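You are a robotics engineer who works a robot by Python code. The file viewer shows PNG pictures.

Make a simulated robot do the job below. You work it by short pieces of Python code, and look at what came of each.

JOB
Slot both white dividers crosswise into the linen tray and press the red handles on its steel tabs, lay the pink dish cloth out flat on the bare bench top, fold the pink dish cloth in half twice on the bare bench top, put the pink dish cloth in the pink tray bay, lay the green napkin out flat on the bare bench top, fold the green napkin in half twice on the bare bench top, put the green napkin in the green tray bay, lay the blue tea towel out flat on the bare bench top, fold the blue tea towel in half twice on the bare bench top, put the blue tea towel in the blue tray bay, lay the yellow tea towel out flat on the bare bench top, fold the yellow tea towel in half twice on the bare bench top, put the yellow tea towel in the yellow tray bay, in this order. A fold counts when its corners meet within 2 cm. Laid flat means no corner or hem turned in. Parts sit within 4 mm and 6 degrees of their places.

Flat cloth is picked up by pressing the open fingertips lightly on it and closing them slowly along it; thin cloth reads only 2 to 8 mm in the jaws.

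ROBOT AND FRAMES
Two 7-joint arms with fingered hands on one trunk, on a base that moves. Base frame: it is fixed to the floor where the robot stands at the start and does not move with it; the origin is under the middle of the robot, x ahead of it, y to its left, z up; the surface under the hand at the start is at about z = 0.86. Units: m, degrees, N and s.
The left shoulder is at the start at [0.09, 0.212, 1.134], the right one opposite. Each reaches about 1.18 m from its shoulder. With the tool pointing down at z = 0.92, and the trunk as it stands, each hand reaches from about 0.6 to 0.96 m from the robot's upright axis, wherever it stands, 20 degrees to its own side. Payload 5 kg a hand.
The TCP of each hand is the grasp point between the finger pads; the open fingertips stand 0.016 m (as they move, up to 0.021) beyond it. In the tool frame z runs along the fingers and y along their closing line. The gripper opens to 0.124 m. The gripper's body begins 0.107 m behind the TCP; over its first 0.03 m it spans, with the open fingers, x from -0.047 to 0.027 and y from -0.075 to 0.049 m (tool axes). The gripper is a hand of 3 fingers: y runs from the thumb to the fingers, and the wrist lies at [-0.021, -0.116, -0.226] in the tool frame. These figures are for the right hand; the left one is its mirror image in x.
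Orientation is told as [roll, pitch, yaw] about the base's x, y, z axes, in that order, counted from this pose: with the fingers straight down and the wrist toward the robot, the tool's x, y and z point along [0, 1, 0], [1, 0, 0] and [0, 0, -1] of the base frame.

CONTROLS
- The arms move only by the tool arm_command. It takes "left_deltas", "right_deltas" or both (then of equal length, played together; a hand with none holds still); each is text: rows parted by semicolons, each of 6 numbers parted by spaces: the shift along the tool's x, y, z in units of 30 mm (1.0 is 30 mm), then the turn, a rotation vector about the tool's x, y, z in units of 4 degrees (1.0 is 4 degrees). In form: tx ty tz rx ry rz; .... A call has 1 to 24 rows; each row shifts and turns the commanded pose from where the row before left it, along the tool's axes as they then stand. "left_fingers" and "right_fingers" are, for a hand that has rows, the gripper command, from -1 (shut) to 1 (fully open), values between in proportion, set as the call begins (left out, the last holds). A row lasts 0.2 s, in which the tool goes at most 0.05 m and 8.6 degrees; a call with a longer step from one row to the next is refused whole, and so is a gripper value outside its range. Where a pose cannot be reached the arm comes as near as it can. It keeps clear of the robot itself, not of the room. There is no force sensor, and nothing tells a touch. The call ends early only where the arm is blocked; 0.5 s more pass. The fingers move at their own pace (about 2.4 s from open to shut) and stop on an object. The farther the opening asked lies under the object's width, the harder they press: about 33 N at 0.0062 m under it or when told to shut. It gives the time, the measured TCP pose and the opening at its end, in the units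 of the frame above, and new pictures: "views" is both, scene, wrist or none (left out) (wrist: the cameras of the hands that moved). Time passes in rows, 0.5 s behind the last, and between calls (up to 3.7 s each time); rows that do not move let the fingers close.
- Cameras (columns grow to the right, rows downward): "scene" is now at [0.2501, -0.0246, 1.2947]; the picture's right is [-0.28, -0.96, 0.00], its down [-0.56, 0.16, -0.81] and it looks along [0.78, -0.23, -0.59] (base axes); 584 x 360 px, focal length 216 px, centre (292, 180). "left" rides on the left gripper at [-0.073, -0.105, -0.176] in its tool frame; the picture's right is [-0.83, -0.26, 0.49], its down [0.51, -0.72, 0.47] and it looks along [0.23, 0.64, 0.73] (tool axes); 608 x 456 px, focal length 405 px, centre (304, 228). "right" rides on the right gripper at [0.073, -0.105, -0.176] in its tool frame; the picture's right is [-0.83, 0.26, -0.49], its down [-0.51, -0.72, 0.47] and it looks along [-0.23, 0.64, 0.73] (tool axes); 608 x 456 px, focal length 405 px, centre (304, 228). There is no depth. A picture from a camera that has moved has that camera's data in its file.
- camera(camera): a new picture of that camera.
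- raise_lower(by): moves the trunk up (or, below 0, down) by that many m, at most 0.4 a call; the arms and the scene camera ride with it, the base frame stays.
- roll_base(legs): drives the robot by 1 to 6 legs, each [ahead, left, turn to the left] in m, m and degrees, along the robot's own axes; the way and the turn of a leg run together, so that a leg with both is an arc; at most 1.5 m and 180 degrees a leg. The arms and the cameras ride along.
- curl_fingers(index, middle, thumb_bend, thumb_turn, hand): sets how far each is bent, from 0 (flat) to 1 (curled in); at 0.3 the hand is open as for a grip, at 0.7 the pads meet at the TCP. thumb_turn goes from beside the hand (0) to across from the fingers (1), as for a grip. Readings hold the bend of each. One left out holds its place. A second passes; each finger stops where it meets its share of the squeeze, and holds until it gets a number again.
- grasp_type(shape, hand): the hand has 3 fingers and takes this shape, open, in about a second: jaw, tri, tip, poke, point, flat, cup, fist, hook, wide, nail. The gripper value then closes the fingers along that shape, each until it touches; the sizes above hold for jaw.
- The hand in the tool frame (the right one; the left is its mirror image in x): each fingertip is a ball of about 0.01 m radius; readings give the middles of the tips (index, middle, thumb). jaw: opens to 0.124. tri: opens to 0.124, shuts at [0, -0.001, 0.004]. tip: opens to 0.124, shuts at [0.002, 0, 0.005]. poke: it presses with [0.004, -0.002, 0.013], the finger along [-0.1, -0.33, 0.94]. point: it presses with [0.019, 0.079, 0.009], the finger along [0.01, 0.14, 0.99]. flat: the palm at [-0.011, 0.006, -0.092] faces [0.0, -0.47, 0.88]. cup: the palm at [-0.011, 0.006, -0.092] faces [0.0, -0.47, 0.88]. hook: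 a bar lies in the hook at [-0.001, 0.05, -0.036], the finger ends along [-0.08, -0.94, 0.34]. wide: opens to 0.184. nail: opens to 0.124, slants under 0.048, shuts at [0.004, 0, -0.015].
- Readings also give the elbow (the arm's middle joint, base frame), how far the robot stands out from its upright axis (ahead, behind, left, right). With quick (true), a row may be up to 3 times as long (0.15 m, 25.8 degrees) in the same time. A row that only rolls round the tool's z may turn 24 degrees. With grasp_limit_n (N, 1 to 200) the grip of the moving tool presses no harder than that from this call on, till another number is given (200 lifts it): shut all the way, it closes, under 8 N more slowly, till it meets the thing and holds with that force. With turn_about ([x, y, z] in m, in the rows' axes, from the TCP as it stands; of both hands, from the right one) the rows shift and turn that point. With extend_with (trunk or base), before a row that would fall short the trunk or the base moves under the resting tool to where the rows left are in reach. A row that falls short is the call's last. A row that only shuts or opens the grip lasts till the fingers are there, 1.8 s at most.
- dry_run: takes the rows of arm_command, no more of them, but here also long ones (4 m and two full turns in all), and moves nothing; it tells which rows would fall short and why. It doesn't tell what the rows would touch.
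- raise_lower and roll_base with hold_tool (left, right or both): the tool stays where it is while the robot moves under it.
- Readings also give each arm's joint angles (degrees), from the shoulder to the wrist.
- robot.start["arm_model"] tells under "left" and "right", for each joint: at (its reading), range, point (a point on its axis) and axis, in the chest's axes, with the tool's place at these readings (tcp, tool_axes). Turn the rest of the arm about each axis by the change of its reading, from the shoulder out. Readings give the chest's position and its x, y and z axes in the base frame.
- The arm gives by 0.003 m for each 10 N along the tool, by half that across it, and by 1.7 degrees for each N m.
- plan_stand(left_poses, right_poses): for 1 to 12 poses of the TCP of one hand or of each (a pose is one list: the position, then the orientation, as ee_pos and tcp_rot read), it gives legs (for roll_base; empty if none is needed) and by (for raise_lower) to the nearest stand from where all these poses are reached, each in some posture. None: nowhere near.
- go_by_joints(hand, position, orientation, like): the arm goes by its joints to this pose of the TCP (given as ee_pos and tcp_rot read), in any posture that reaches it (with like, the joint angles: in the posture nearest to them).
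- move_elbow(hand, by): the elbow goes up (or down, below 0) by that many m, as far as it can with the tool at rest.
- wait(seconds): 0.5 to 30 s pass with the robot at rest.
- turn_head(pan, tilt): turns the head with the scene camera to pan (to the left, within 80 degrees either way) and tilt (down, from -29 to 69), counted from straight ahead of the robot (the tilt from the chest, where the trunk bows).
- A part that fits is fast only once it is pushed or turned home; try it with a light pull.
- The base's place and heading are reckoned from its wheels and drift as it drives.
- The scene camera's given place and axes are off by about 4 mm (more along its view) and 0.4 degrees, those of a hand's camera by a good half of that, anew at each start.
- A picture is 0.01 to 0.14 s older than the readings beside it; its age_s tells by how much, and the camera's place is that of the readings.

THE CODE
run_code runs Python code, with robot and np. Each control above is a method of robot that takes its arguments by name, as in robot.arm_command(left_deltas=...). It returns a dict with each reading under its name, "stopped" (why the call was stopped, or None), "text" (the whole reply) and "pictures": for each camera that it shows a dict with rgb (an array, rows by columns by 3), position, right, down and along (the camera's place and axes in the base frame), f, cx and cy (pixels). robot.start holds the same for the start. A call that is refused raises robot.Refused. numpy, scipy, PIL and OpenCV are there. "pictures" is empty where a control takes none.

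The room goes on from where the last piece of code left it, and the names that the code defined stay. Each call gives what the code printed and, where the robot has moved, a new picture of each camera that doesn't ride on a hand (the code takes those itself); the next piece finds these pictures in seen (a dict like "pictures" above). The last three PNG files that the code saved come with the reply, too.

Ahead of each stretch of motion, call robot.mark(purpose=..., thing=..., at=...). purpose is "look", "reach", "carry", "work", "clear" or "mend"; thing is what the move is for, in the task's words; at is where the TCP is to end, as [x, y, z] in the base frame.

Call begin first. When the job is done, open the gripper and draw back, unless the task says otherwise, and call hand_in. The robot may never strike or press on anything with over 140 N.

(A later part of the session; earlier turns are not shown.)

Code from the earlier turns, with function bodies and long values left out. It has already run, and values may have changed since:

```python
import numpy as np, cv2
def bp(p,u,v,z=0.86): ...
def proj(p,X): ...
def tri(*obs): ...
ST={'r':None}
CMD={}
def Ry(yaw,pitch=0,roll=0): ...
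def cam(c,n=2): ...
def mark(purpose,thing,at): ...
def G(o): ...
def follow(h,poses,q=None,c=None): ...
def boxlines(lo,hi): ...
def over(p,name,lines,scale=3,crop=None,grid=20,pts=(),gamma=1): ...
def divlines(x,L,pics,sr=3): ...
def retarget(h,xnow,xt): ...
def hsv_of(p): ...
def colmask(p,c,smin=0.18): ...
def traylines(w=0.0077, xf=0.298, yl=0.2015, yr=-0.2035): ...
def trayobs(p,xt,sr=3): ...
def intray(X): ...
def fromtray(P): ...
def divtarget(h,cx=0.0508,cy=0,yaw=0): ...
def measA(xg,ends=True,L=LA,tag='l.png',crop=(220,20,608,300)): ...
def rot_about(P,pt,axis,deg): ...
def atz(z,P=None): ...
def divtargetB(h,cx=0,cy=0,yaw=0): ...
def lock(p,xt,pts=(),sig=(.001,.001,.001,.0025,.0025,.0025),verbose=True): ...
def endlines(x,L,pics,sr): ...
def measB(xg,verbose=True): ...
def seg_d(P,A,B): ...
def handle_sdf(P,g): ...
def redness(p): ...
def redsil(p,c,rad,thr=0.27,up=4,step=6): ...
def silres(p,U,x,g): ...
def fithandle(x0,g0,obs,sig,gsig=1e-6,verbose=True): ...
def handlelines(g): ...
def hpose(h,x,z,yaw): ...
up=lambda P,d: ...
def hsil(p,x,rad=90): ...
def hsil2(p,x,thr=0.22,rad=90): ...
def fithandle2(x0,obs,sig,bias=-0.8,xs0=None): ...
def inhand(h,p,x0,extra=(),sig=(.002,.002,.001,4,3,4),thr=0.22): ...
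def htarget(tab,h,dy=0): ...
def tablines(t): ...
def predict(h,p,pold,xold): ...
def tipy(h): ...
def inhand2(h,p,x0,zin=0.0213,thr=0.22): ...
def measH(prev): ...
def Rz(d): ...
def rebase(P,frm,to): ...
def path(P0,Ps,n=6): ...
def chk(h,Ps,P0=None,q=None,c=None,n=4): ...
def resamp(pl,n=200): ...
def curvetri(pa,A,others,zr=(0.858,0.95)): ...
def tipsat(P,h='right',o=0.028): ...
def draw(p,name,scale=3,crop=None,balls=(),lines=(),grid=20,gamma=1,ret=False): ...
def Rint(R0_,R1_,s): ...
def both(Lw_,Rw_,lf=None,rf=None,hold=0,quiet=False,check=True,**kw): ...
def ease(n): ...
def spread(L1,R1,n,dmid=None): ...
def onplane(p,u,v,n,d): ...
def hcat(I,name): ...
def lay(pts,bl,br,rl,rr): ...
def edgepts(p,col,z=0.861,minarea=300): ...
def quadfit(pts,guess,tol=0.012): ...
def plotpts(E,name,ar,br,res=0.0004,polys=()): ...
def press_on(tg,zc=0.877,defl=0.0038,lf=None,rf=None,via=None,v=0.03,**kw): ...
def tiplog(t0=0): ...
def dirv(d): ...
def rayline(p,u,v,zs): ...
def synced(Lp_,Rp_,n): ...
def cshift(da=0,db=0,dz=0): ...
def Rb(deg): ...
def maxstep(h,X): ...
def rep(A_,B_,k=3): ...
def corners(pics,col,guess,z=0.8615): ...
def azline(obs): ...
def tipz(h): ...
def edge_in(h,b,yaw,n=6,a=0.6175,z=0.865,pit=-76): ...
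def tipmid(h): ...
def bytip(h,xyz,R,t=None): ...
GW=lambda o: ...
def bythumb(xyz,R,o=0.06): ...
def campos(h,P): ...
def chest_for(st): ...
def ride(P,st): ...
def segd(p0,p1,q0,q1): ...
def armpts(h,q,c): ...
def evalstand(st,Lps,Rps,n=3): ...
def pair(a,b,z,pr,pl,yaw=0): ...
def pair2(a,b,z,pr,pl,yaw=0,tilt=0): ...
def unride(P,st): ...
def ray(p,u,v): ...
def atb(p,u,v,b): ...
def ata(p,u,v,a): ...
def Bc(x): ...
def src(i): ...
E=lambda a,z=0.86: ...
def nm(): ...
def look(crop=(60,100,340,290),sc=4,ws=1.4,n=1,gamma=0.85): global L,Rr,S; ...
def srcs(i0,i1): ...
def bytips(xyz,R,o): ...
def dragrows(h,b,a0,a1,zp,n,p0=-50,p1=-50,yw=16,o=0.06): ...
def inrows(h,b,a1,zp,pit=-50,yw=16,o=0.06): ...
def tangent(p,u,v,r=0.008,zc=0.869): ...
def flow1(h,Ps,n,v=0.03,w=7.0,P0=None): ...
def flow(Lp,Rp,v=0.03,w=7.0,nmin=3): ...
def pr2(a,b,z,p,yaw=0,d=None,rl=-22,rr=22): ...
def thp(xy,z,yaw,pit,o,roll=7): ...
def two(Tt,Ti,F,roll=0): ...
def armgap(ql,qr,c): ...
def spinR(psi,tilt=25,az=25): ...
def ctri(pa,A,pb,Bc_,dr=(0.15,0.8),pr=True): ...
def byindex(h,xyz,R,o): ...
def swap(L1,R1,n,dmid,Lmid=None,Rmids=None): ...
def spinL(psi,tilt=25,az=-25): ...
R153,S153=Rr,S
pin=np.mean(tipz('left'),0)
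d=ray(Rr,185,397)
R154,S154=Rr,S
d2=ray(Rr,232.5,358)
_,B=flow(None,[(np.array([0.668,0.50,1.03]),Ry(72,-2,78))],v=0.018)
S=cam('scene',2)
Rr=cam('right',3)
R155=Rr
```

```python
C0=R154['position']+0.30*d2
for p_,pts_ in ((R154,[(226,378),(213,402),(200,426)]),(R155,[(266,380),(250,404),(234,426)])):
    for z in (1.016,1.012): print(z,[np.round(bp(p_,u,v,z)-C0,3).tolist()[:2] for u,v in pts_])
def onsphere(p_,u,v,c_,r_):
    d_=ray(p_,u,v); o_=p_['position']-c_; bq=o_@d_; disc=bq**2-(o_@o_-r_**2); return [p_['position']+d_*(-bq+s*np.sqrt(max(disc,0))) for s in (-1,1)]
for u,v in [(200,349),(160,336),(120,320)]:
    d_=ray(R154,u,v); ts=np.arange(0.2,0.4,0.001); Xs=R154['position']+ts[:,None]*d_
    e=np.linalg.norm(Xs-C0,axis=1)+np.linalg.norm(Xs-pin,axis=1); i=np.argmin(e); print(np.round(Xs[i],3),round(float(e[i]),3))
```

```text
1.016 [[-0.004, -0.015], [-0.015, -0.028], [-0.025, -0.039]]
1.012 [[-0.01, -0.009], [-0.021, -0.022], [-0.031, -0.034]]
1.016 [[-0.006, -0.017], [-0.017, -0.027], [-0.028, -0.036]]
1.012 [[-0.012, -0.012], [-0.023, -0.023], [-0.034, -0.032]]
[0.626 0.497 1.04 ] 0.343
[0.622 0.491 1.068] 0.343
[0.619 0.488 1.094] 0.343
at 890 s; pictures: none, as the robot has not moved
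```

```python
def plane_n(p_,a_,b_): n_=np.cross(ray(p_,*a_),ray(p_,*b_)); return n_/np.linalg.norm(n_)
Nb=[plane_n(R153,(185,397),(163,455)),plane_n(R154,(232.5,358),(200,426)),plane_n(R155,(279,350),(234,426))]
Nu=[plane_n(R153,(185,397),(92,372)),plane_n(R154,(232.5,358),(116,319)),plane_n(R155,(279,350),(150,302))]
for N in (Nb,Nu):
    u_,s_,vt=np.linalg.svd(np.array(N)); print(np.round(vt[-1],3),np.round(s_,3))
# family of right-angled solutions in view R154
for az in (170,180,195,210,225,240):
    h=np.array([np.cos(np.radians(az)),np.sin(np.radians(az)),0]); db=h+np.array([0,0,-(Nb[1]@h)/Nb[1][2]]); db/=np.linalg.norm(db)
    du=np.cross(Nu[1],db); du/=np.linalg.norm(du); du*=np.sign(du[2])
    print(az,np.round(db,2),np.round(du,2),[round(float(np.degrees(np.arcsin(n_@db))),1) for n_ in Nb],[round(float(np.degrees(np.arcsin(n_@du))),1) for n_ in Nu])
print(np.round((pin-C0)/np.linalg.norm(pin-C0),2))
```

```text
[0.92  0.246 0.305] [1.73  0.077 0.001]
[-0.159 -0.156  0.975] [1.722 0.187 0.   ]
170 [-0.9   0.16 -0.4 ] [-0.39  0.1   0.92] [-0.5, -0.0, 1.9] [-2.9, -0.0, 2.2]
180 [-0.93  0.   -0.37] [-0.37  0.07  0.93] [-0.3, -0.0, 1.2] [-2.7, 0.0, 2.0]
195 [-0.92 -0.25 -0.3 ] [-0.32  0.01  0.95] [0.1, -0.0, 0.0] [-2.0, 0.0, 1.5]
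210 [-0.85 -0.49 -0.21] [-0.15 -0.16  0.97] [0.4, -0.0, -1.2] [0.1, -0.0, -0.1]
225 [-0.7 -0.7 -0.1] [-0.71  0.7   0.06] [0.8, -0.0, -2.3] [-8.6, 0.0, 6.5]
240 [-0.5  -0.87  0.02] [-0.58  0.35  0.73] [1.1, 0.0, -3.4] [-5.7, -0.0, 4.3]
[-0.13 -0.19  0.97]
at 890 s; pictures: none, as the robot has not moved
```

```python
Rq=Ry(88,-2,76)
_,B=flow(None,[(np.array([0.645,0.502,1.031]),Ry(83,-2,77)),(np.array([0.612,0.494,1.030]),Rq)],v=0.012,w=4); rep(None,B,10)
r=both(None,B,hold=1)
S=cam('scene',2); Rr=cam('right',3)
hcat([draw(S,None,scale=5,crop=(140,110,270,260),gamma=0.55,grid=20,ret=True),draw(Rr,None,scale=3.3,crop=(120,200,420,456),gamma=0.45,grid=20,ret=True,balls=[np.r_[C0,0.002]])],nm())
```

```text
right step (np.float64(0.01), np.float64(3.4)) [[136, 21, -123, 72, 16, 80, 149], [137, 18, -123, 74, 11, 88, 146]] e 0.0002
t 892.4 stopped: None base [-0.0146  0.4203 -0.1   ] chest z 1.1493
  left [0.5838 0.4398 1.3544] [   7.2   -6.7 -165.7] open 0.0 elb [0.46 0.79 1.38] q [ 156   23  -88   72  163 -115  -92] err [-1.2 -0.2 -0.6]
  right [0.6122 0.4923 1.0303] [75.8 -1.9 87.9] open 0.0373 elb [0.53 0.08 1.22] q [ 136   19 -122   74   11   88  147] err [ 0.2 -1.7  0.3]
at 893 s; pictures: scene, p3.png
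```

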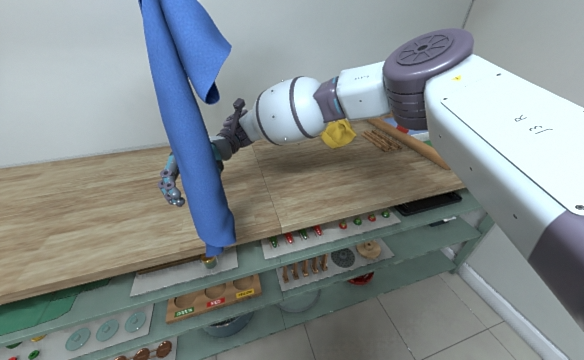

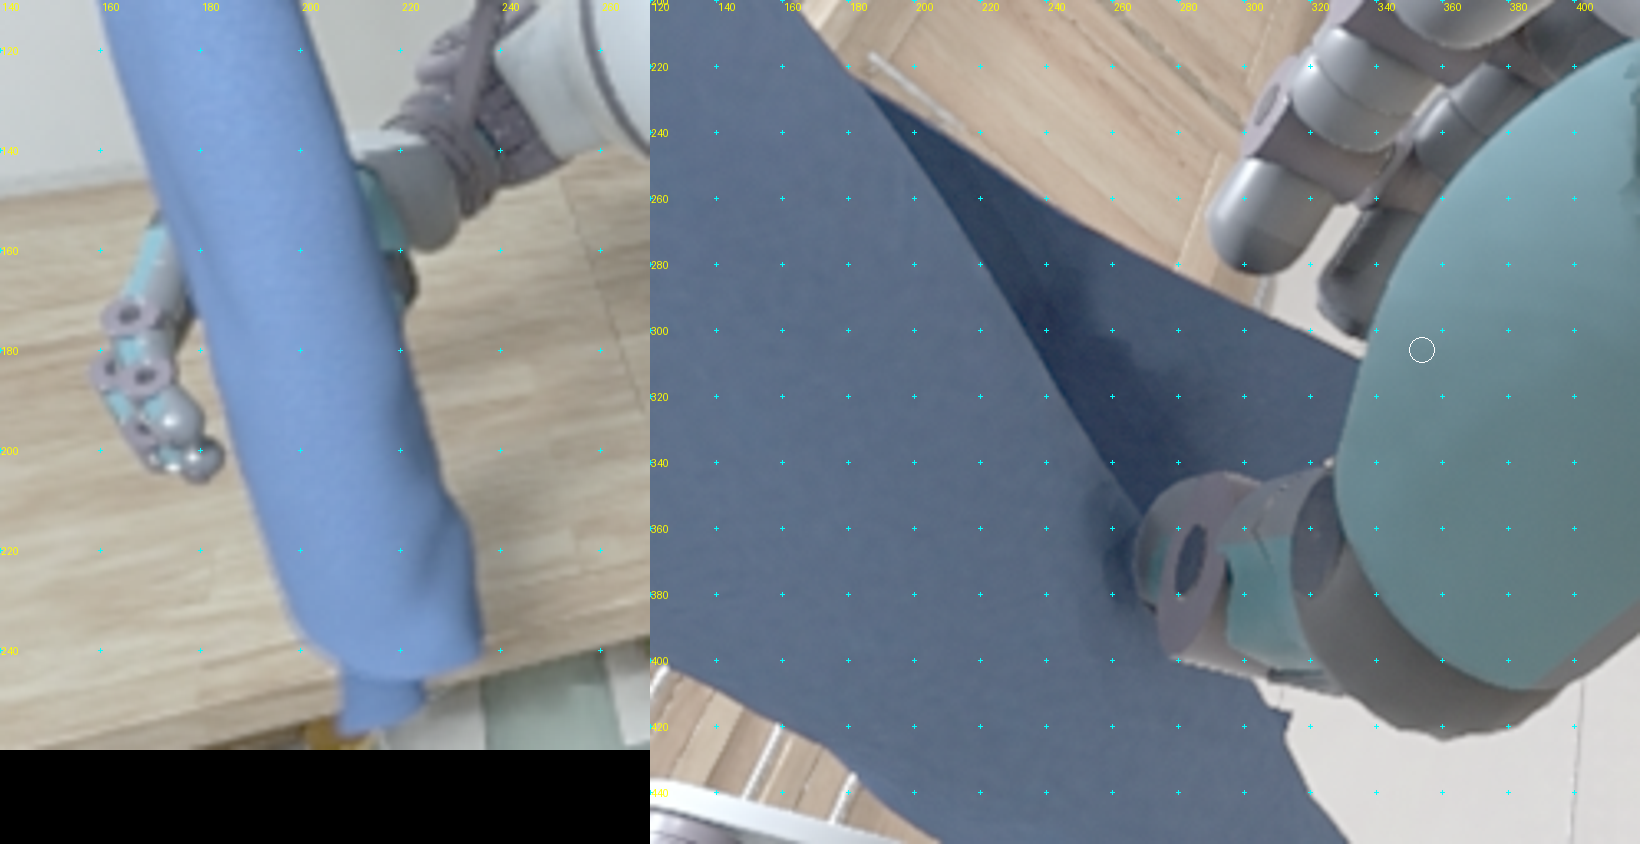

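```python
p,Rq=CMD['right']
B=[(p+np.array([0.001,0.004,0])*s,Rq) for s in (0.6,1,1,1,1,1,1)]
r=both(None,B,rf=-1,grasp_limit_n=12)
S=cam('scene',2); Rr=cam('right',3); print(ST['r']['right_bend'])
hcat([draw(S,None,scale=5,crop=(140,110,270,260),gamma=0.55,grid=20,ret=True),draw(Rr,None,scale=3.3,crop=(120,200,420,456),gamma=0.45,grid=20,ret=True)],nm())
print(np.linalg.norm(np.mean(tipz('left'),0)-np.mean(tipz('right'),0)),np.linalg.norm(CMD['left'][0]-CMD['right'][0]))
L1=(np.array([0.65,0.665,1.17]),Ry(-10,5,-3)); R1=(np.array([0.65,0.35,1.17]),Ry(10,5,3))
n=28
A,B=spread(L1,R1,n,dmid=0.008)
Ao=flow1('left',[(np.array([0.61,0.58,1.30]),Ry(-90,-8,0)),L1],n); A=[(a_[0],o_[1]) for a_,o_ in zip(A,Ao)]
rep(A,B,7); print([round(float(np.linalg.norm(campos('left',x)-campos('right',y))),3) for x,y in zip(A,B)])
```

```text
t 895.1 stopped: None base [-0.0145  0.4204 -0.1   ] chest z 1.1493
  left [0.5839 0.4397 1.3544] [   7.2   -6.7 -165.7] open 0.0 elb [0.46 0.79 1.38] q [ 156   23  -88   72  163 -115  -92] err [-1.1 -0.3 -0.6]
  right [0.6123 0.4958 1.0297] [75.8 -1.9 87.9] open 0.0 elb [0.53 0.09 1.22] q [ 136   18 -122   74   11   87  147] err [-0.7 -2.2 -0.3]
[0.7, 0.71, 0.69, 1.0]
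0.33026660274525 0.3313200869250157
left step (np.float64(0.015), np.float64(7.0)) [[156, 24, -87, 72, 164, -114, -90], [160, 39, -94, 82, 161, -96, -70], [170, 55, -107, 97, 145, -73, -36], [169, 62, -108, 110, 113, -69, 14], [169, 61, -111, 115, 98, -74, 44]] e 0.0001
right step (np.float64(0.01), np.float64(4.5)) [[137, 19, -123, 75, 10, 86, 147], [149, 28, -130, 87, 3, 69, 152], [169, 34, -140, 102, -13, 49, 171], [170, 36, -138, 96, -23, 47, 172], [170, 35, -135, 91, -28, 49, 172]] e 0.2104
[0.42, 0.425, 0.431, 0.439, 0.446, 0.454, 0.462, 0.469, 0.474, 0.478, 0.479, 0.478, 0.474, 0.467, 0.457, 0.443, 0.427, 0.409, 0.389, 0.368, 0.346, 0.324, 0.303, 0.283, 0.264, 0.247, 0.233, 0.22]
at 897 s; pictures: scene, p4.png
```

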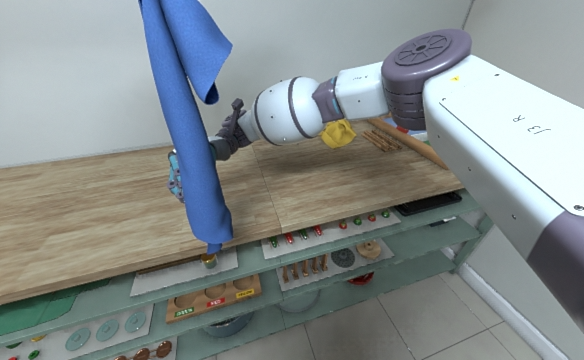

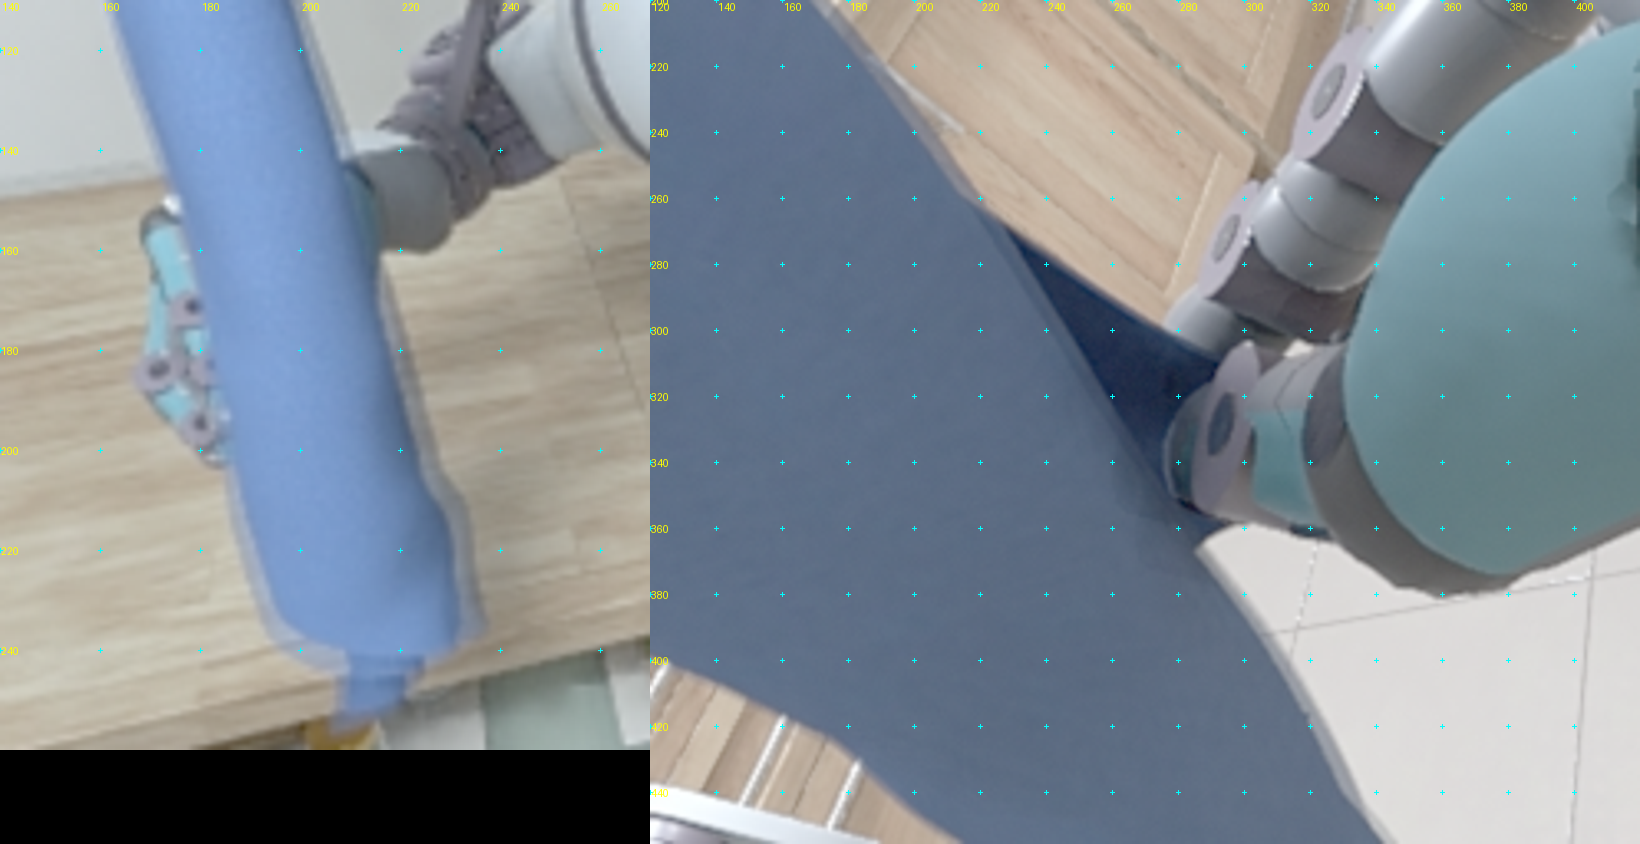

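```python
for (a_,b_,z_) in ((0.72,0.50,1.36),(0.74,0.46,1.35),(0.72,0.44,1.33),(0.76,0.50,1.34)):
    for psi,pit,rl in ((50,-8,5),(60,-8,0),(65,-8,-5)):
        Ps=[(np.array([0.62,0.48,1.38]),Ry(-120,-12,5)),(np.array([0.68,0.5,1.38]),Ry(-30,-12,5)),(np.array([a_,b_,z_]),Ry(psi,pit,rl))]
        oL=follow('left',path(CMD['left'],Ps,8))
        C=np.array([a_+0.01,b_-0.065,z_-0.32])
        oR=follow('right',path(CMD['right'],[(np.array([0.72,0.45,1.035]),Ry(62,-2,78)),(np.array([0.72,0.31,1.06]),Ry(10,-2,76)),(np.array([0.68,0.33,1.05]),Ry(-25,-2,76)),(C,Ry(-35,-2,76))],8))
        print((a_,b_,z_),psi,round(float(oL[-1][1]),3),np.round(oL[-1][0]).astype(int).tolist(),'R',round(float(max(x[1] for x in oR)),3),np.round(oR[-1][0]).astype(int).tolist(),np.round(oR[-1][2],2))
```

```text
(0.72, 0.5, 1.36) 50 0.015 [170, 20, -102, 83, 88, -114, 96] R 0.0 [102, 46, -76, 131, 2, -67, 156] [ 0.41 -0.11  1.01]
(0.72, 0.5, 1.36) 60 0.028 [170, 20, -103, 83, 89, -114, 107] R 0.0 [102, 46, -76, 131, 2, -67, 156] [ 0.41 -0.11  1.01]
(0.72, 0.5, 1.36) 65 0.029 [170, 21, -103, 85, 89, -114, 114] R 0.0 [102, 46, -76, 131, 2, -67, 156] [ 0.41 -0.11  1.01]
(0.74, 0.46, 1.35) 50 0.0 [169, 14, -105, 78, 89, -114, 97] R 0.0 [101, 51, -75, 129, 2, -61, 157] [ 0.38 -0.14  1.02]
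(0.74, 0.46, 1.35) 60 0.014 [170, 14, -106, 78, 91, -114, 107] R 0.0 [101, 51, -75, 129, 2, -61, 157] [ 0.38 -0.14  1.02]
(0.74, 0.46, 1.35) 65 0.014 [170, 15, -105, 79, 91, -114, 114] R 0.0 [101, 51, -75, 129, 2, -61, 157] [ 0.38 -0.14  1.02]
(0.72, 0.44, 1.33) 50 0.001 [170, 14, -104, 82, 91, -114, 101] R 0.0 [98, 54, -75, 132, -1, -60, 158] [ 0.36 -0.16  1.01]
(0.72, 0.44, 1.33) 60 0.015 [170, 14, -106, 82, 93, -114, 112] R 0.0 [98, 54, -75, 132, -1, -60, 158] [ 0.36 -0.16  1.01]
(0.72, 0.44, 1.33) 65 0.015 [170, 14, -105, 83, 93, -114, 119] R 0.0 [98, 54, -75, 132, -1, -60, 158] [ 0.36 -0.16  1.01]
(0.76, 0.5, 1.34) 50 0.0 [168, 18, -105, 79, 86, -113, 94] R 0.0 [101, 45, -76, 125, 0, -63, 156] [ 0.42 -0.1   1.  ]
(0.76, 0.5, 1.34) 60 0.0 [169, 17, -107, 78, 89, -114, 105] R 0.0 [101, 45, -76, 125, 0, -63, 156] [ 0.42 -0.1   1.  ]
(0.76, 0.5, 1.34) 65 0.0 [169, 17, -107, 79, 89, -114, 112] R 0.0 [101, 45, -76, 125, 0, -63, 156] [ 0.42 -0.1   1.  ]
at 897 s; pictures: none, as the robot has not moved
```

```python
mark('mend','blue tea towel',[0.76,0.43,1.02])
p,Rq=CMD['right']
B=[(p+[da,db,0],Ry(y_,-2,76)) for da,db,y_ in [(0,0,88),(0,0,88),(0.006,0,87),(0.022,-0.002,84),(0.045,-0.008,79),(0.07,-0.022,73)]]
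r=both(None,B,rf=G(0.036),quiet=True)
Lp=[(np.array([0.60,0.48,1.365]),Ry(-120,-12,5)),(np.array([0.68,0.52,1.37]),Ry(-30,-14,5)),(np.array([0.76,0.50,1.345]),Ry(55,-8,3))]
Rp=[(np.array([0.735,0.385,1.04]),Ry(48,-2,77)),(np.array([0.715,0.295,1.055]),Ry(8,-2,76)),(np.array([0.685,0.325,1.04]),Ry(-30,-2,76))]
A,B=flow(Lp,Rp,w=7.6); print(len(A)); rep(A,B,10)
print([round(float(np.linalg.norm((x[0]-y[0])[:2])),2) for x,y in zip(A,B)][::3])
r=both(A,B,hold=1)
```

```text
35
left step (np.float64(0.008), np.float64(7.9)) [[155, 24, -87, 72, 164, -114, -90], [164, 43, -96, 87, 157, -79, -54], [169, 46, -94, 104, 97, -70, 34], [169, 24, -102, 87, 84, -107, 89], [169, 17, -106, 77, 88, -114, 98]] e 0.0002
right step (np.float64(0.012), np.float64(3.7)) [[136, 23, -124, 70, 15, 81, 149], [140, 38, -126, 81, 20, 62, 149], [147, 63, -127, 110, 26, 19, 144], [102, 69, -75, 134, 10, -35, 153], [100, 66, -74, 137, 5, -50, 157]] e 0.0002
[0.1, 0.11, 0.13, 0.16, 0.19, 0.21, 0.22, 0.23, 0.22, 0.21, 0.2, 0.19]
t 910.8 stopped: None base [-0.0145  0.4204 -0.1   ] chest z 1.149
  left [0.7603 0.5001 1.3449] [ 2.9 -8.  54.8] open 0.0 elb [0.42 0.74 1.46] q [ 168   17 -105   78   86 -115   98] err [ 0.3  0.1 -0.1]
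  right [0.6862 0.3239 1.0421] [ 76.   -2.1 -30.1] open 0.0376 elb [ 0.29 -0.21  1.06] q [101  66 -76 138   4 -50 158] err [ 1.2 -1.1  2.1]
at 911 s; pictures: scene
```

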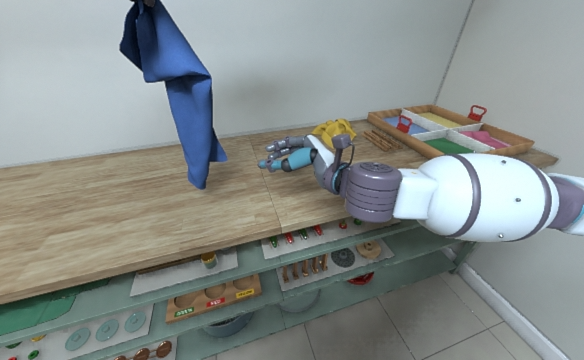

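```python
S=cam('scene',1); Rr=cam('right',1)
hcat([draw(S,None,scale=4.5,crop=(130,0,310,200),gamma=0.55,grid=20,ret=True),draw(Rr,None,scale=2,crop=(0,0,450,456),gamma=0.5,grid=40,ret=True)],nm())
```

```text
at 913 s; pictures: p5.png
```

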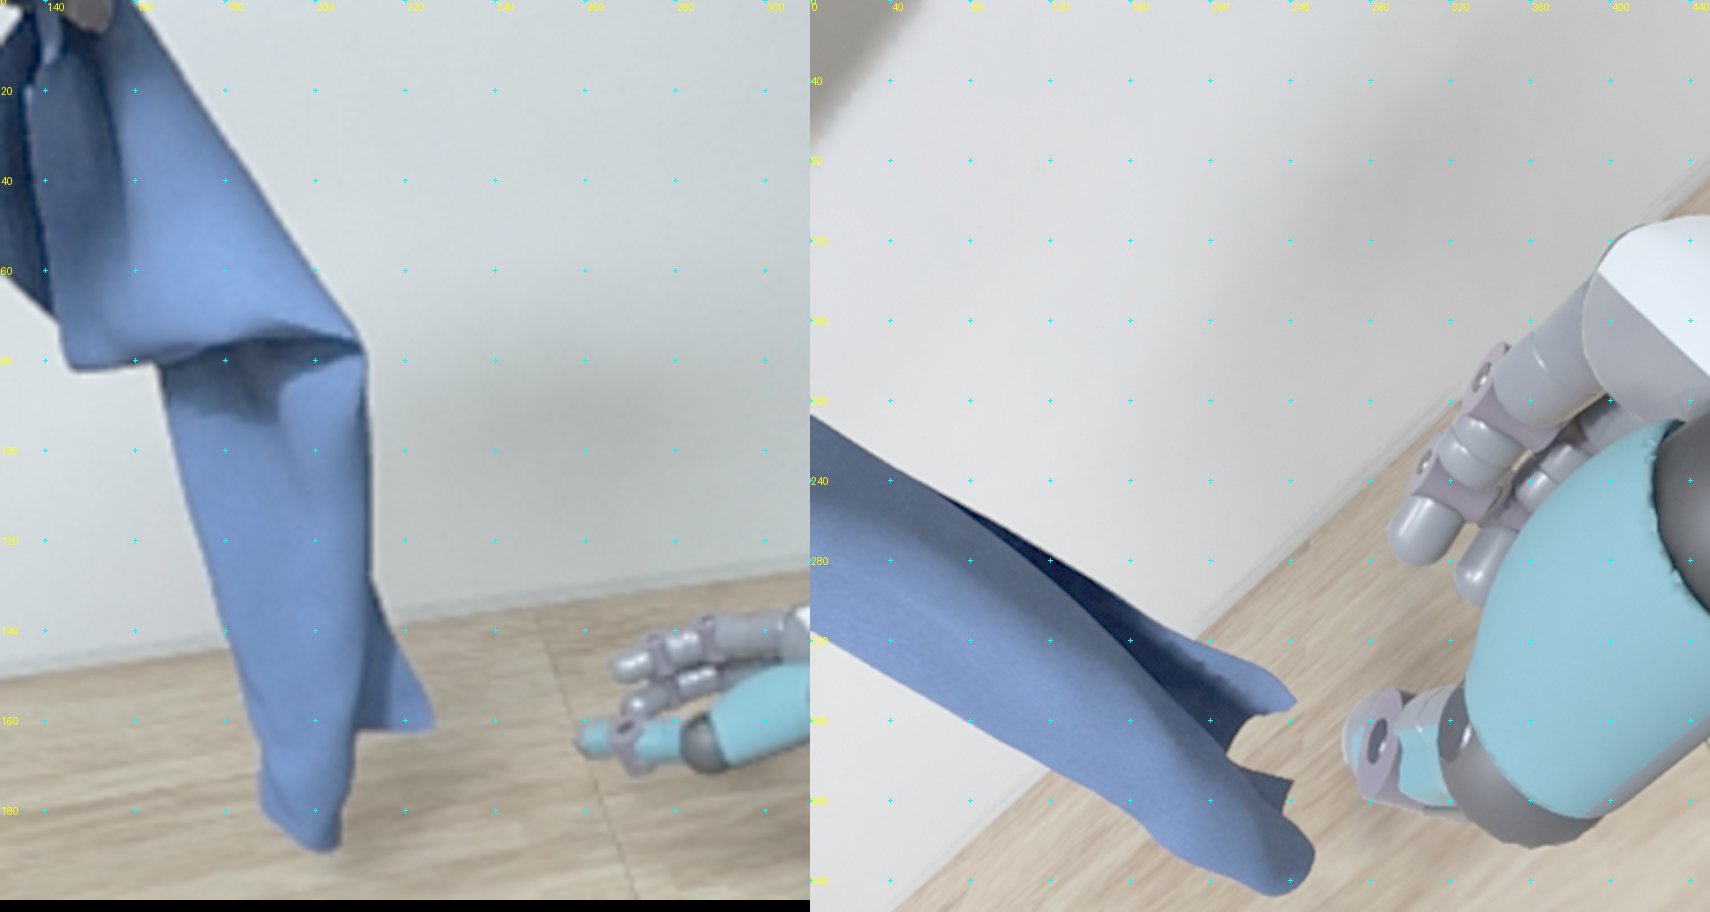

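```python
S=cam('scene',2); Rr=cam('right',2); L=cam('left',2); S156,R156=S,Rr
hcat([draw(S,None,scale=10,crop=(180,110,240,195),gamma=0.5,grid=10,ret=True),draw(Rr,None,scale=5,crop=(100,270,280,456),gamma=0.4,grid=20,ret=True)],nm())
draw(L,nm(),scale=1.8,gamma=0.5,grid=40)
pin=np.mean(tipz('left'),0)
X,res=tri((S,226.5,161),(Rr,243,352)); print(np.round(X,3),res,np.linalg.norm(X-pin),np.round(proj(L,X)))
```

```text
[0.772 0.426 0.997] [array([0.2, 0.8]), array([-1.6, -1.9])] 0.35173002239964 [578. 493.]
at 913 s; pictures: p6.png, p7.png
```

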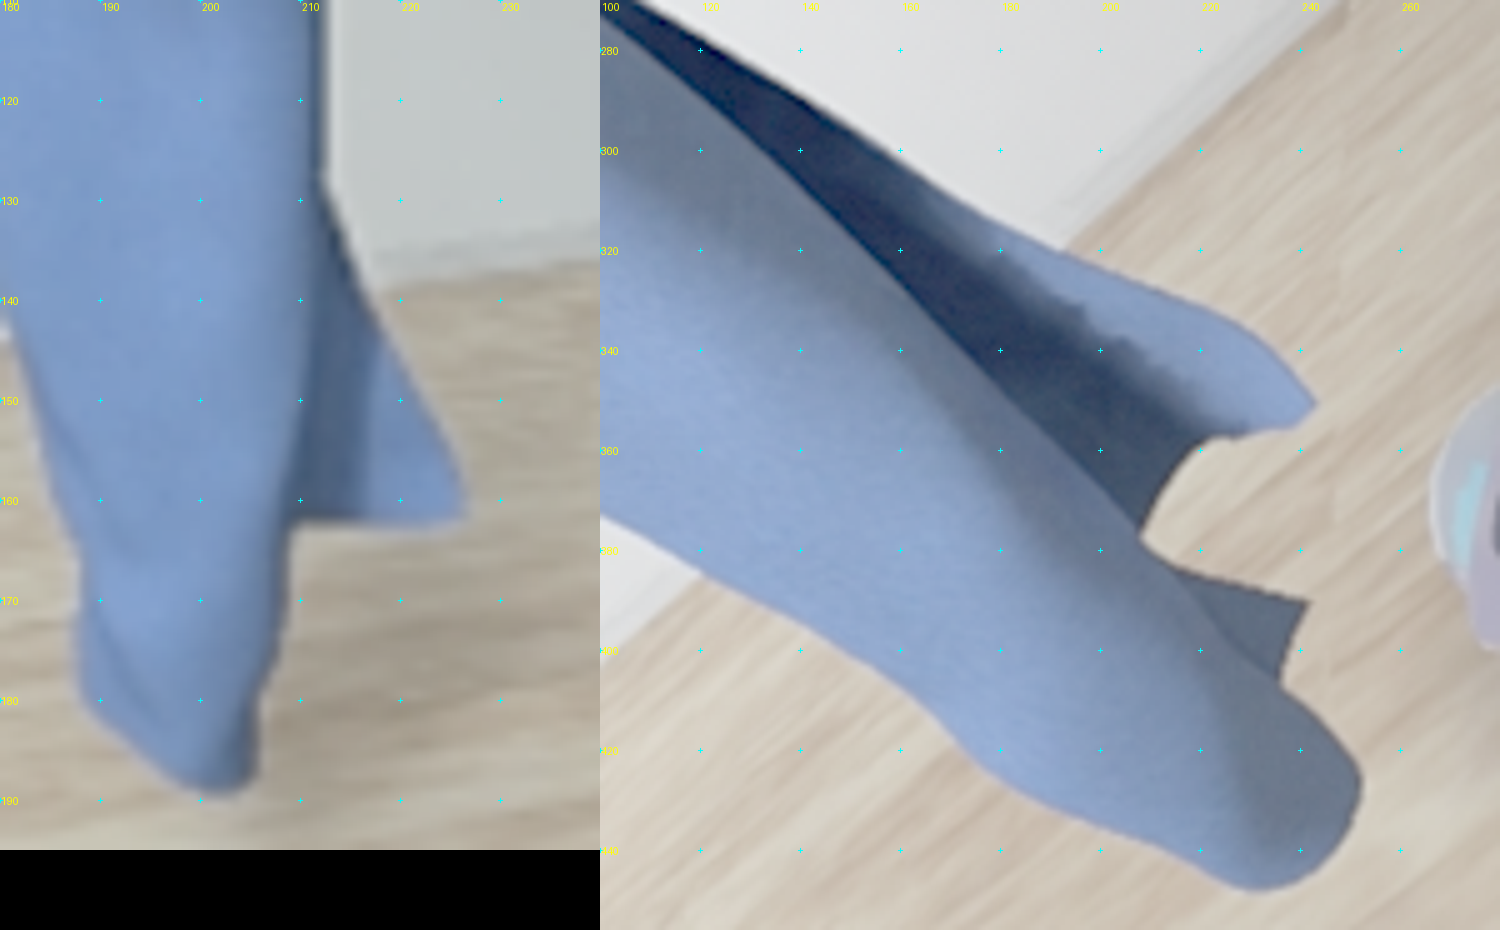

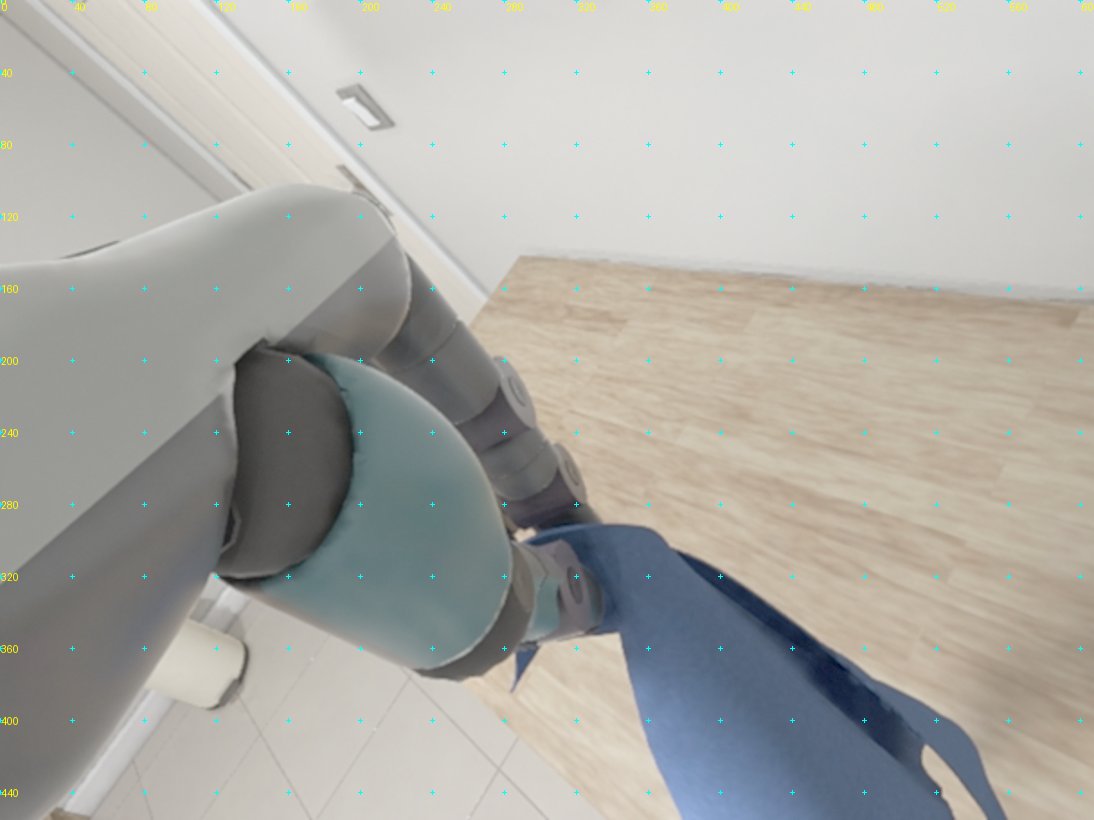

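```python
C0,res=tri((S,226.6,161.6),(Rr,243.3,350.8)); print(np.round(C0,4),res)
Hu=ctri(Rr,[(232,339),(220,331),(200,323),(178,313),(150,296)],S,[(226.7,161),(225.5,156),(222,149.5),(218,142),(214.5,134),(212,128),(208,115)])
for s_,r_ in [((223,162.7),(237,355.3)),((216,162.4),(222,357.5)),((209,162.2),(210,372))]: print(tri((S,*s_),(Rr,*r_)))
```

```text
[0.7731 0.4258 0.9958] [array([0.1, 0.4]), array([-0.8, -0.9])]
(232, 339) [0.777 0.426 1.008] 0.1
(220, 331) [0.78  0.428 1.019] 0.0
(200, 323) [0.779 0.432 1.036] 0.1
(178, 313) [0.78  0.437 1.055] 0.1
(150, 296) [0.784 0.441 1.079] 0.1
(array([0.7772, 0.4359, 0.9928]), [array([0., 0.]), array([-0. , -0.1])])
(array([0.7878, 0.4546, 0.9927]), [array([-0.1, -0.5]), array([1. , 1.3])])
(array([0.787 , 0.4722, 0.9933]), [array([0.2, 0.7]), array([-1.3, -1.6])])
at 913 s; pictures: none, as the robot has not moved
```

```python
Rq=Ry(-24,-2,78)
mark('reach','blue tea towel',[0.783,0.4455,1.015])
_,B=flow(None,[(np.array([0.752,0.385,1.021]),Ry(-26,-2,77)),(np.array([0.771,0.42,1.016]),Rq),(np.array([0.783,0.4455,1.0145]),Rq)],v=0.018); rep(None,B,10)
r=both(None,B,hold=1)
S=cam('scene',2); Rr=cam('right',2)
hcat([draw(S,None,scale=8,crop=(180,110,280,195),gamma=0.55,grid=20,ret=True,balls=tipz('right')),draw(Rr,None,scale=3.3,crop=(120,200,420,456),gamma=0.45,grid=20,ret=True,balls=[np.r_[C0,0.002]])],nm())
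```

```text
right step (np.float64(0.016), np.float64(0.9)) [[101, 65, -76, 136, 4, -49, 158], [102, 48, -77, 120, 2, -44, 156], [102, 47, -77, 120, 2, -44, 156]] e 0.0002
t 915.8 stopped: None base [-0.0146  0.4203 -0.1   ] chest z 1.1497
  left [0.7592 0.5009 1.3448] [ 2.9 -8.1 54.8] open 0.0 elb [0.42 0.74 1.46] q [ 168   17 -105   78   87 -115   98] err [-0.8  0.9 -0.2]
  right [0.7839 0.4442 1.0159] [ 78.1  -2.2 -24.2] open 0.0376 elb [ 0.4  -0.11  0.98] q [ 95  46 -70 120   4 -44 149] err [ 0.9 -1.3  1.4]
at 916 s; pictures: scene, p8.png
```

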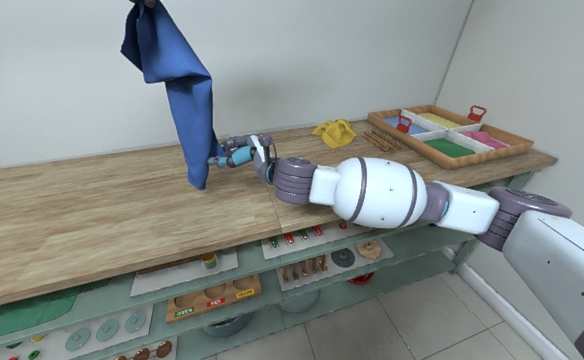

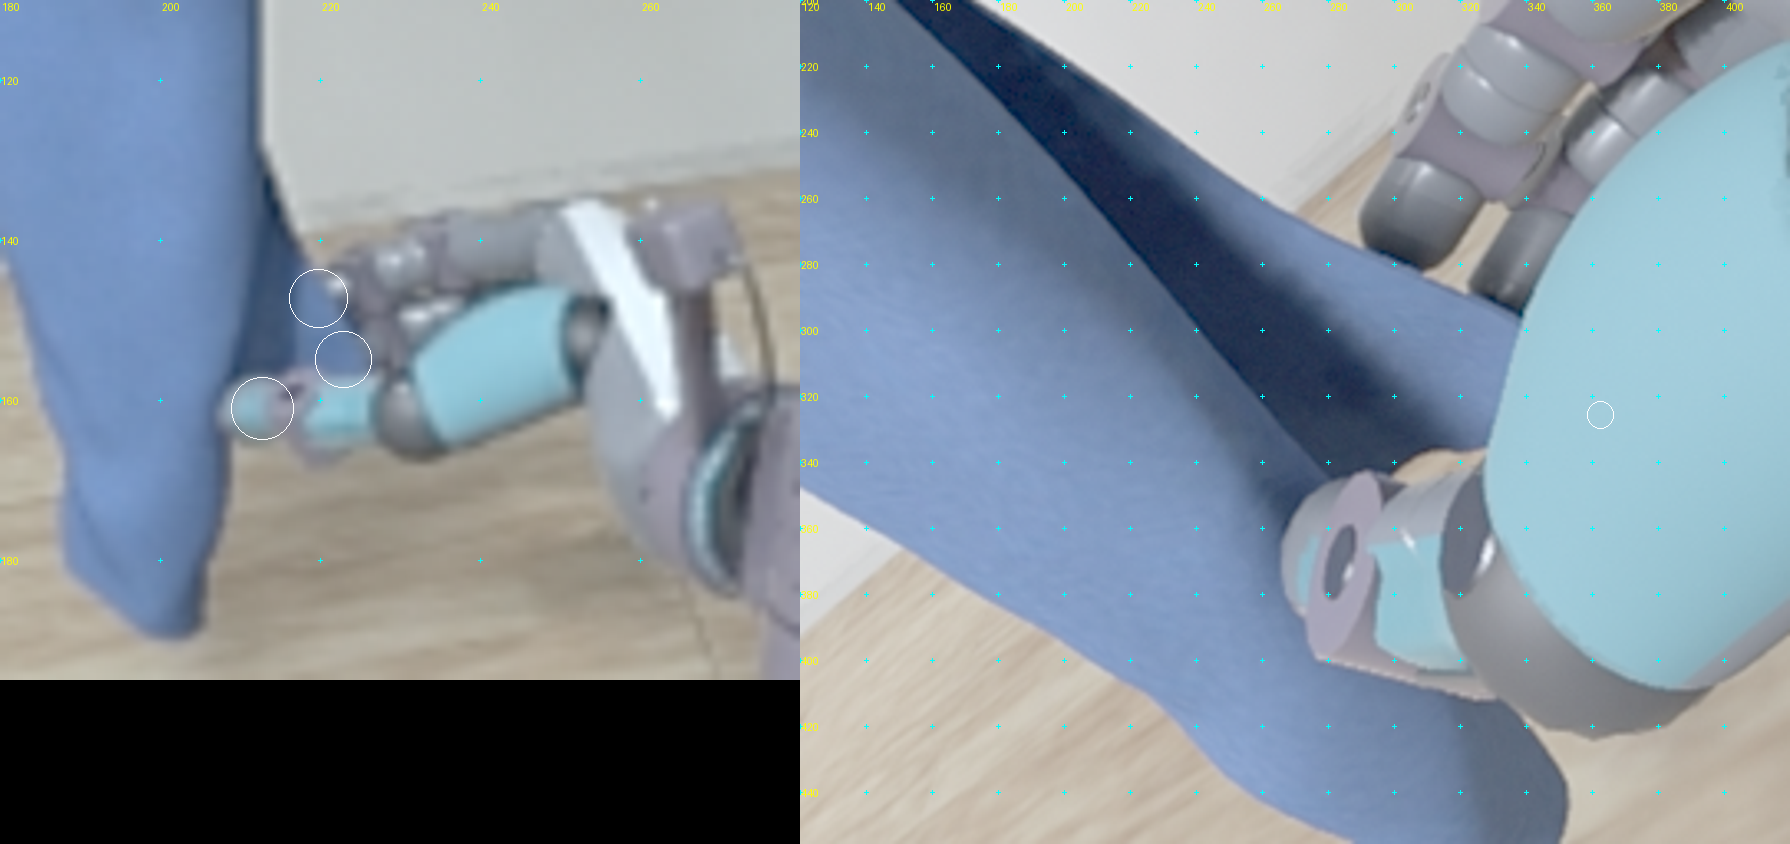

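```python
p,Rq=CMD['right']
r=both(None,[(p+np.array([0.001,0.002,-0.001])*s,Rq) for s in (0.6,1,1,1,1,1,1)],rf=-1,grasp_limit_n=12,quiet=True)
print(np.linalg.norm(np.mean(tipz('left'),0)-np.mean(tipz('right'),0)),np.linalg.norm(CMD['left'][0]-CMD['right'][0]),ST['r']['right_bend'])
mark('work','blue tea towel',[0.65,0.353,1.17])
L1=(np.array([0.65,0.677,1.17]),Ry(-10,5,-3)); R1=(np.array([0.65,0.353,1.17]),Ry(10,5,3))
A,B=spread(L1,R1,19,dmid=0.010); rep(A,B,6)
print(min(round(float(np.linalg.norm(campos('left',x)-campos('right',y))),3) for x,y in zip(A,B)))
r=both(A,B,hold=1)
look(crop=(40,40,340,270),sc=4.5,n=1)
```

```text
0.3334705234349808 0.3364884842011684 [0.68, 0.71, 0.69, 1.0]
left step (np.float64(0.019), np.float64(4.4)) [[168, 19, -105, 79, 87, -114, 97], [168, 36, -101, 96, 86, -103, 84], [163, 54, -98, 109, 89, -89, 62], [158, 64, -97, 114, 94, -80, 44], [158, 64, -97, 114, 94, -80, 44]] e 0.0002
right step (np.float64(0.016), np.float64(5.4)) [[98, 47, -72, 120, 7, -44, 148], [122, 55, -86, 123, 44, -44, 116], [143, 53, -90, 120, 78, -64, 79], [152, 44, -90, 114, 90, -82, 63], [152, 44, -90, 114, 90, -82, 63]] e 0.0
0.229
t 923.1 stopped: None base [-0.0145  0.4203 -0.1   ] chest z 1.1528
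  left [0.6508 0.6772 1.1702] [ -2.9   5.1 -10.1] open 0.0 elb [0.3  1.04 1.24] q [146  64 -83 114  91 -85  44] err [0.8 0.2 0.2]
  right [0.649  0.3514 1.1701] [2.8 4.9 9.9] open 0.0 elb [ 0.4  -0.1   1.31] q [151  44 -89 114  89 -83  63] err [-1.  -1.6  0.1]
at 924 s; pictures: scene, p9.png, p10.png
```

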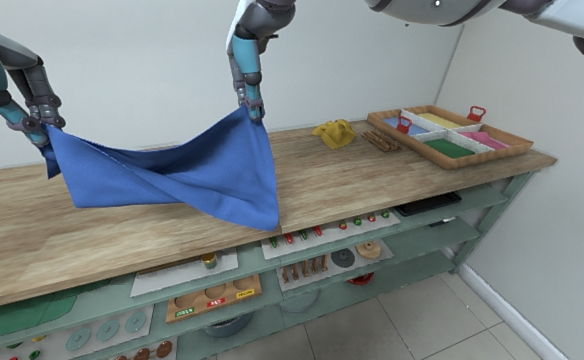

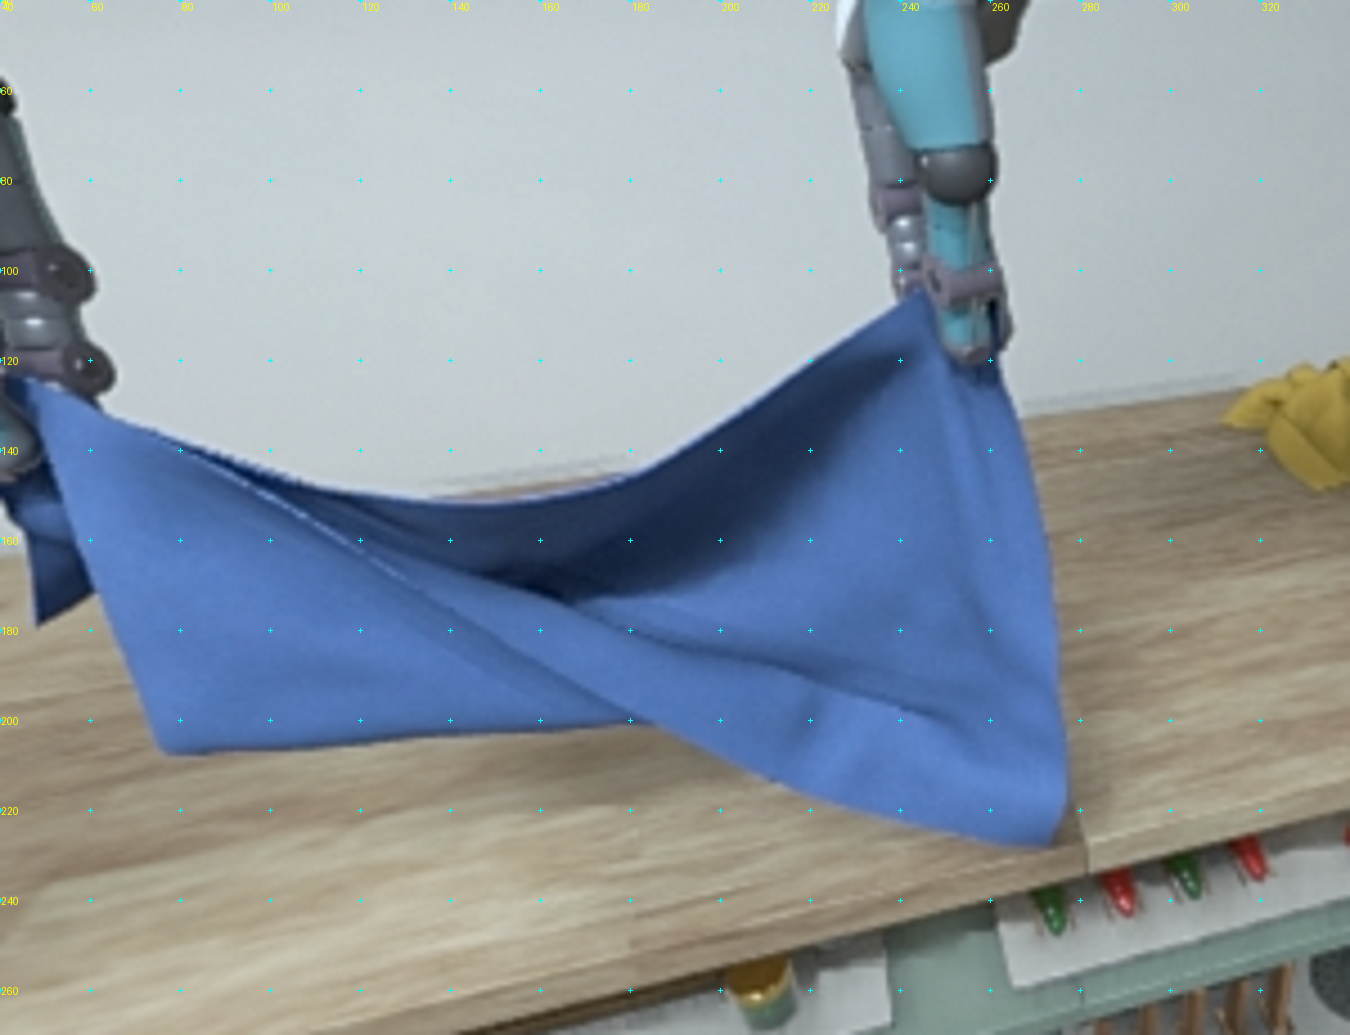

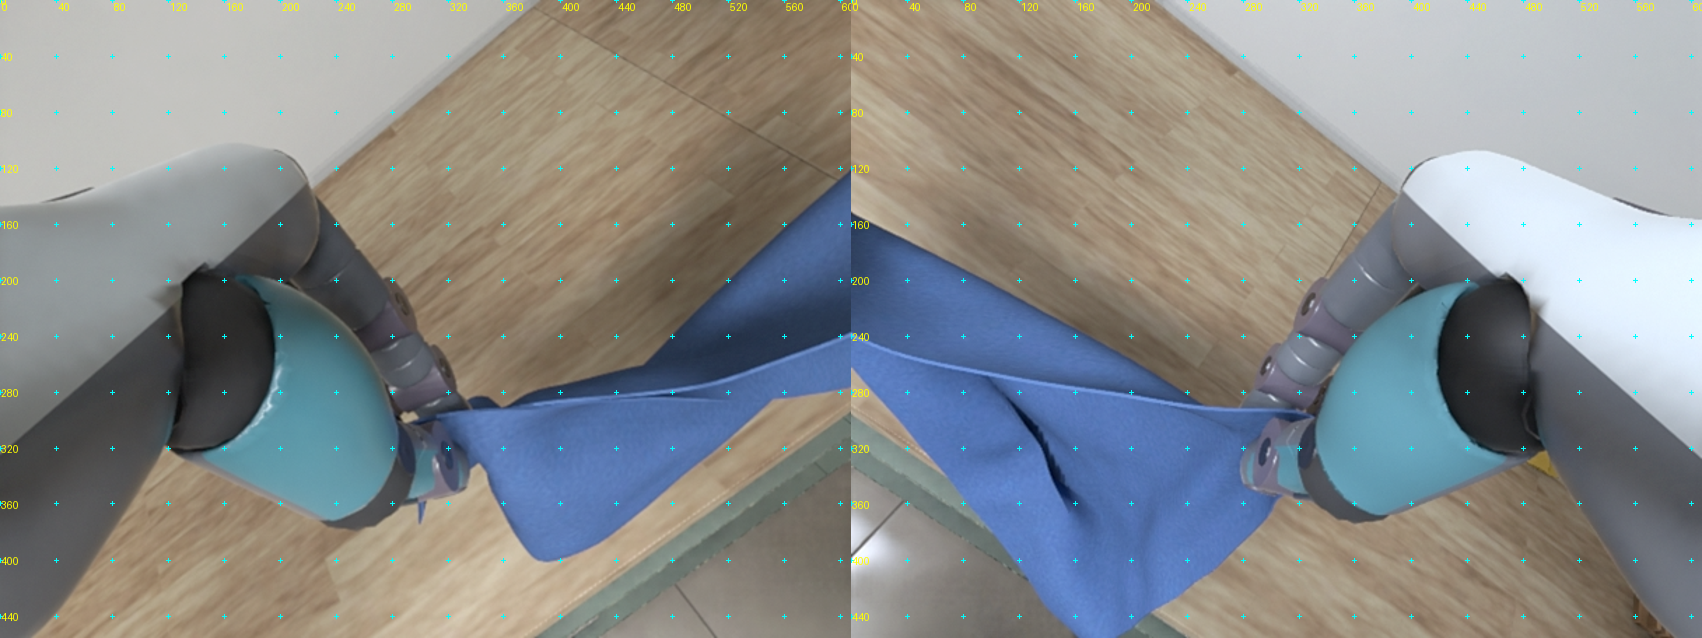

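```python
S=cam('scene',6); L=cam('left',6); Rr=cam('right',4); S157,L157,R157=S,L,Rr
draw(S,nm(),scale=9,crop=(0,80,190,220),gamma=0.5,grid=20)
draw(L,nm(),scale=5,crop=(270,210,608,420),gamma=0.45,grid=20)
print(ST['r']['left_bend'],ST['r']['left_fingertips'])
```

```text
[0.69, 0.72, 0.7, 1.0] [[-0.0079, 0.007, 0.0063], [0.0156, 0.0025, 0.0042], [0.0001, -0.0103, 0.0038]]
at 924 s; pictures: p11.png, p12.png
```

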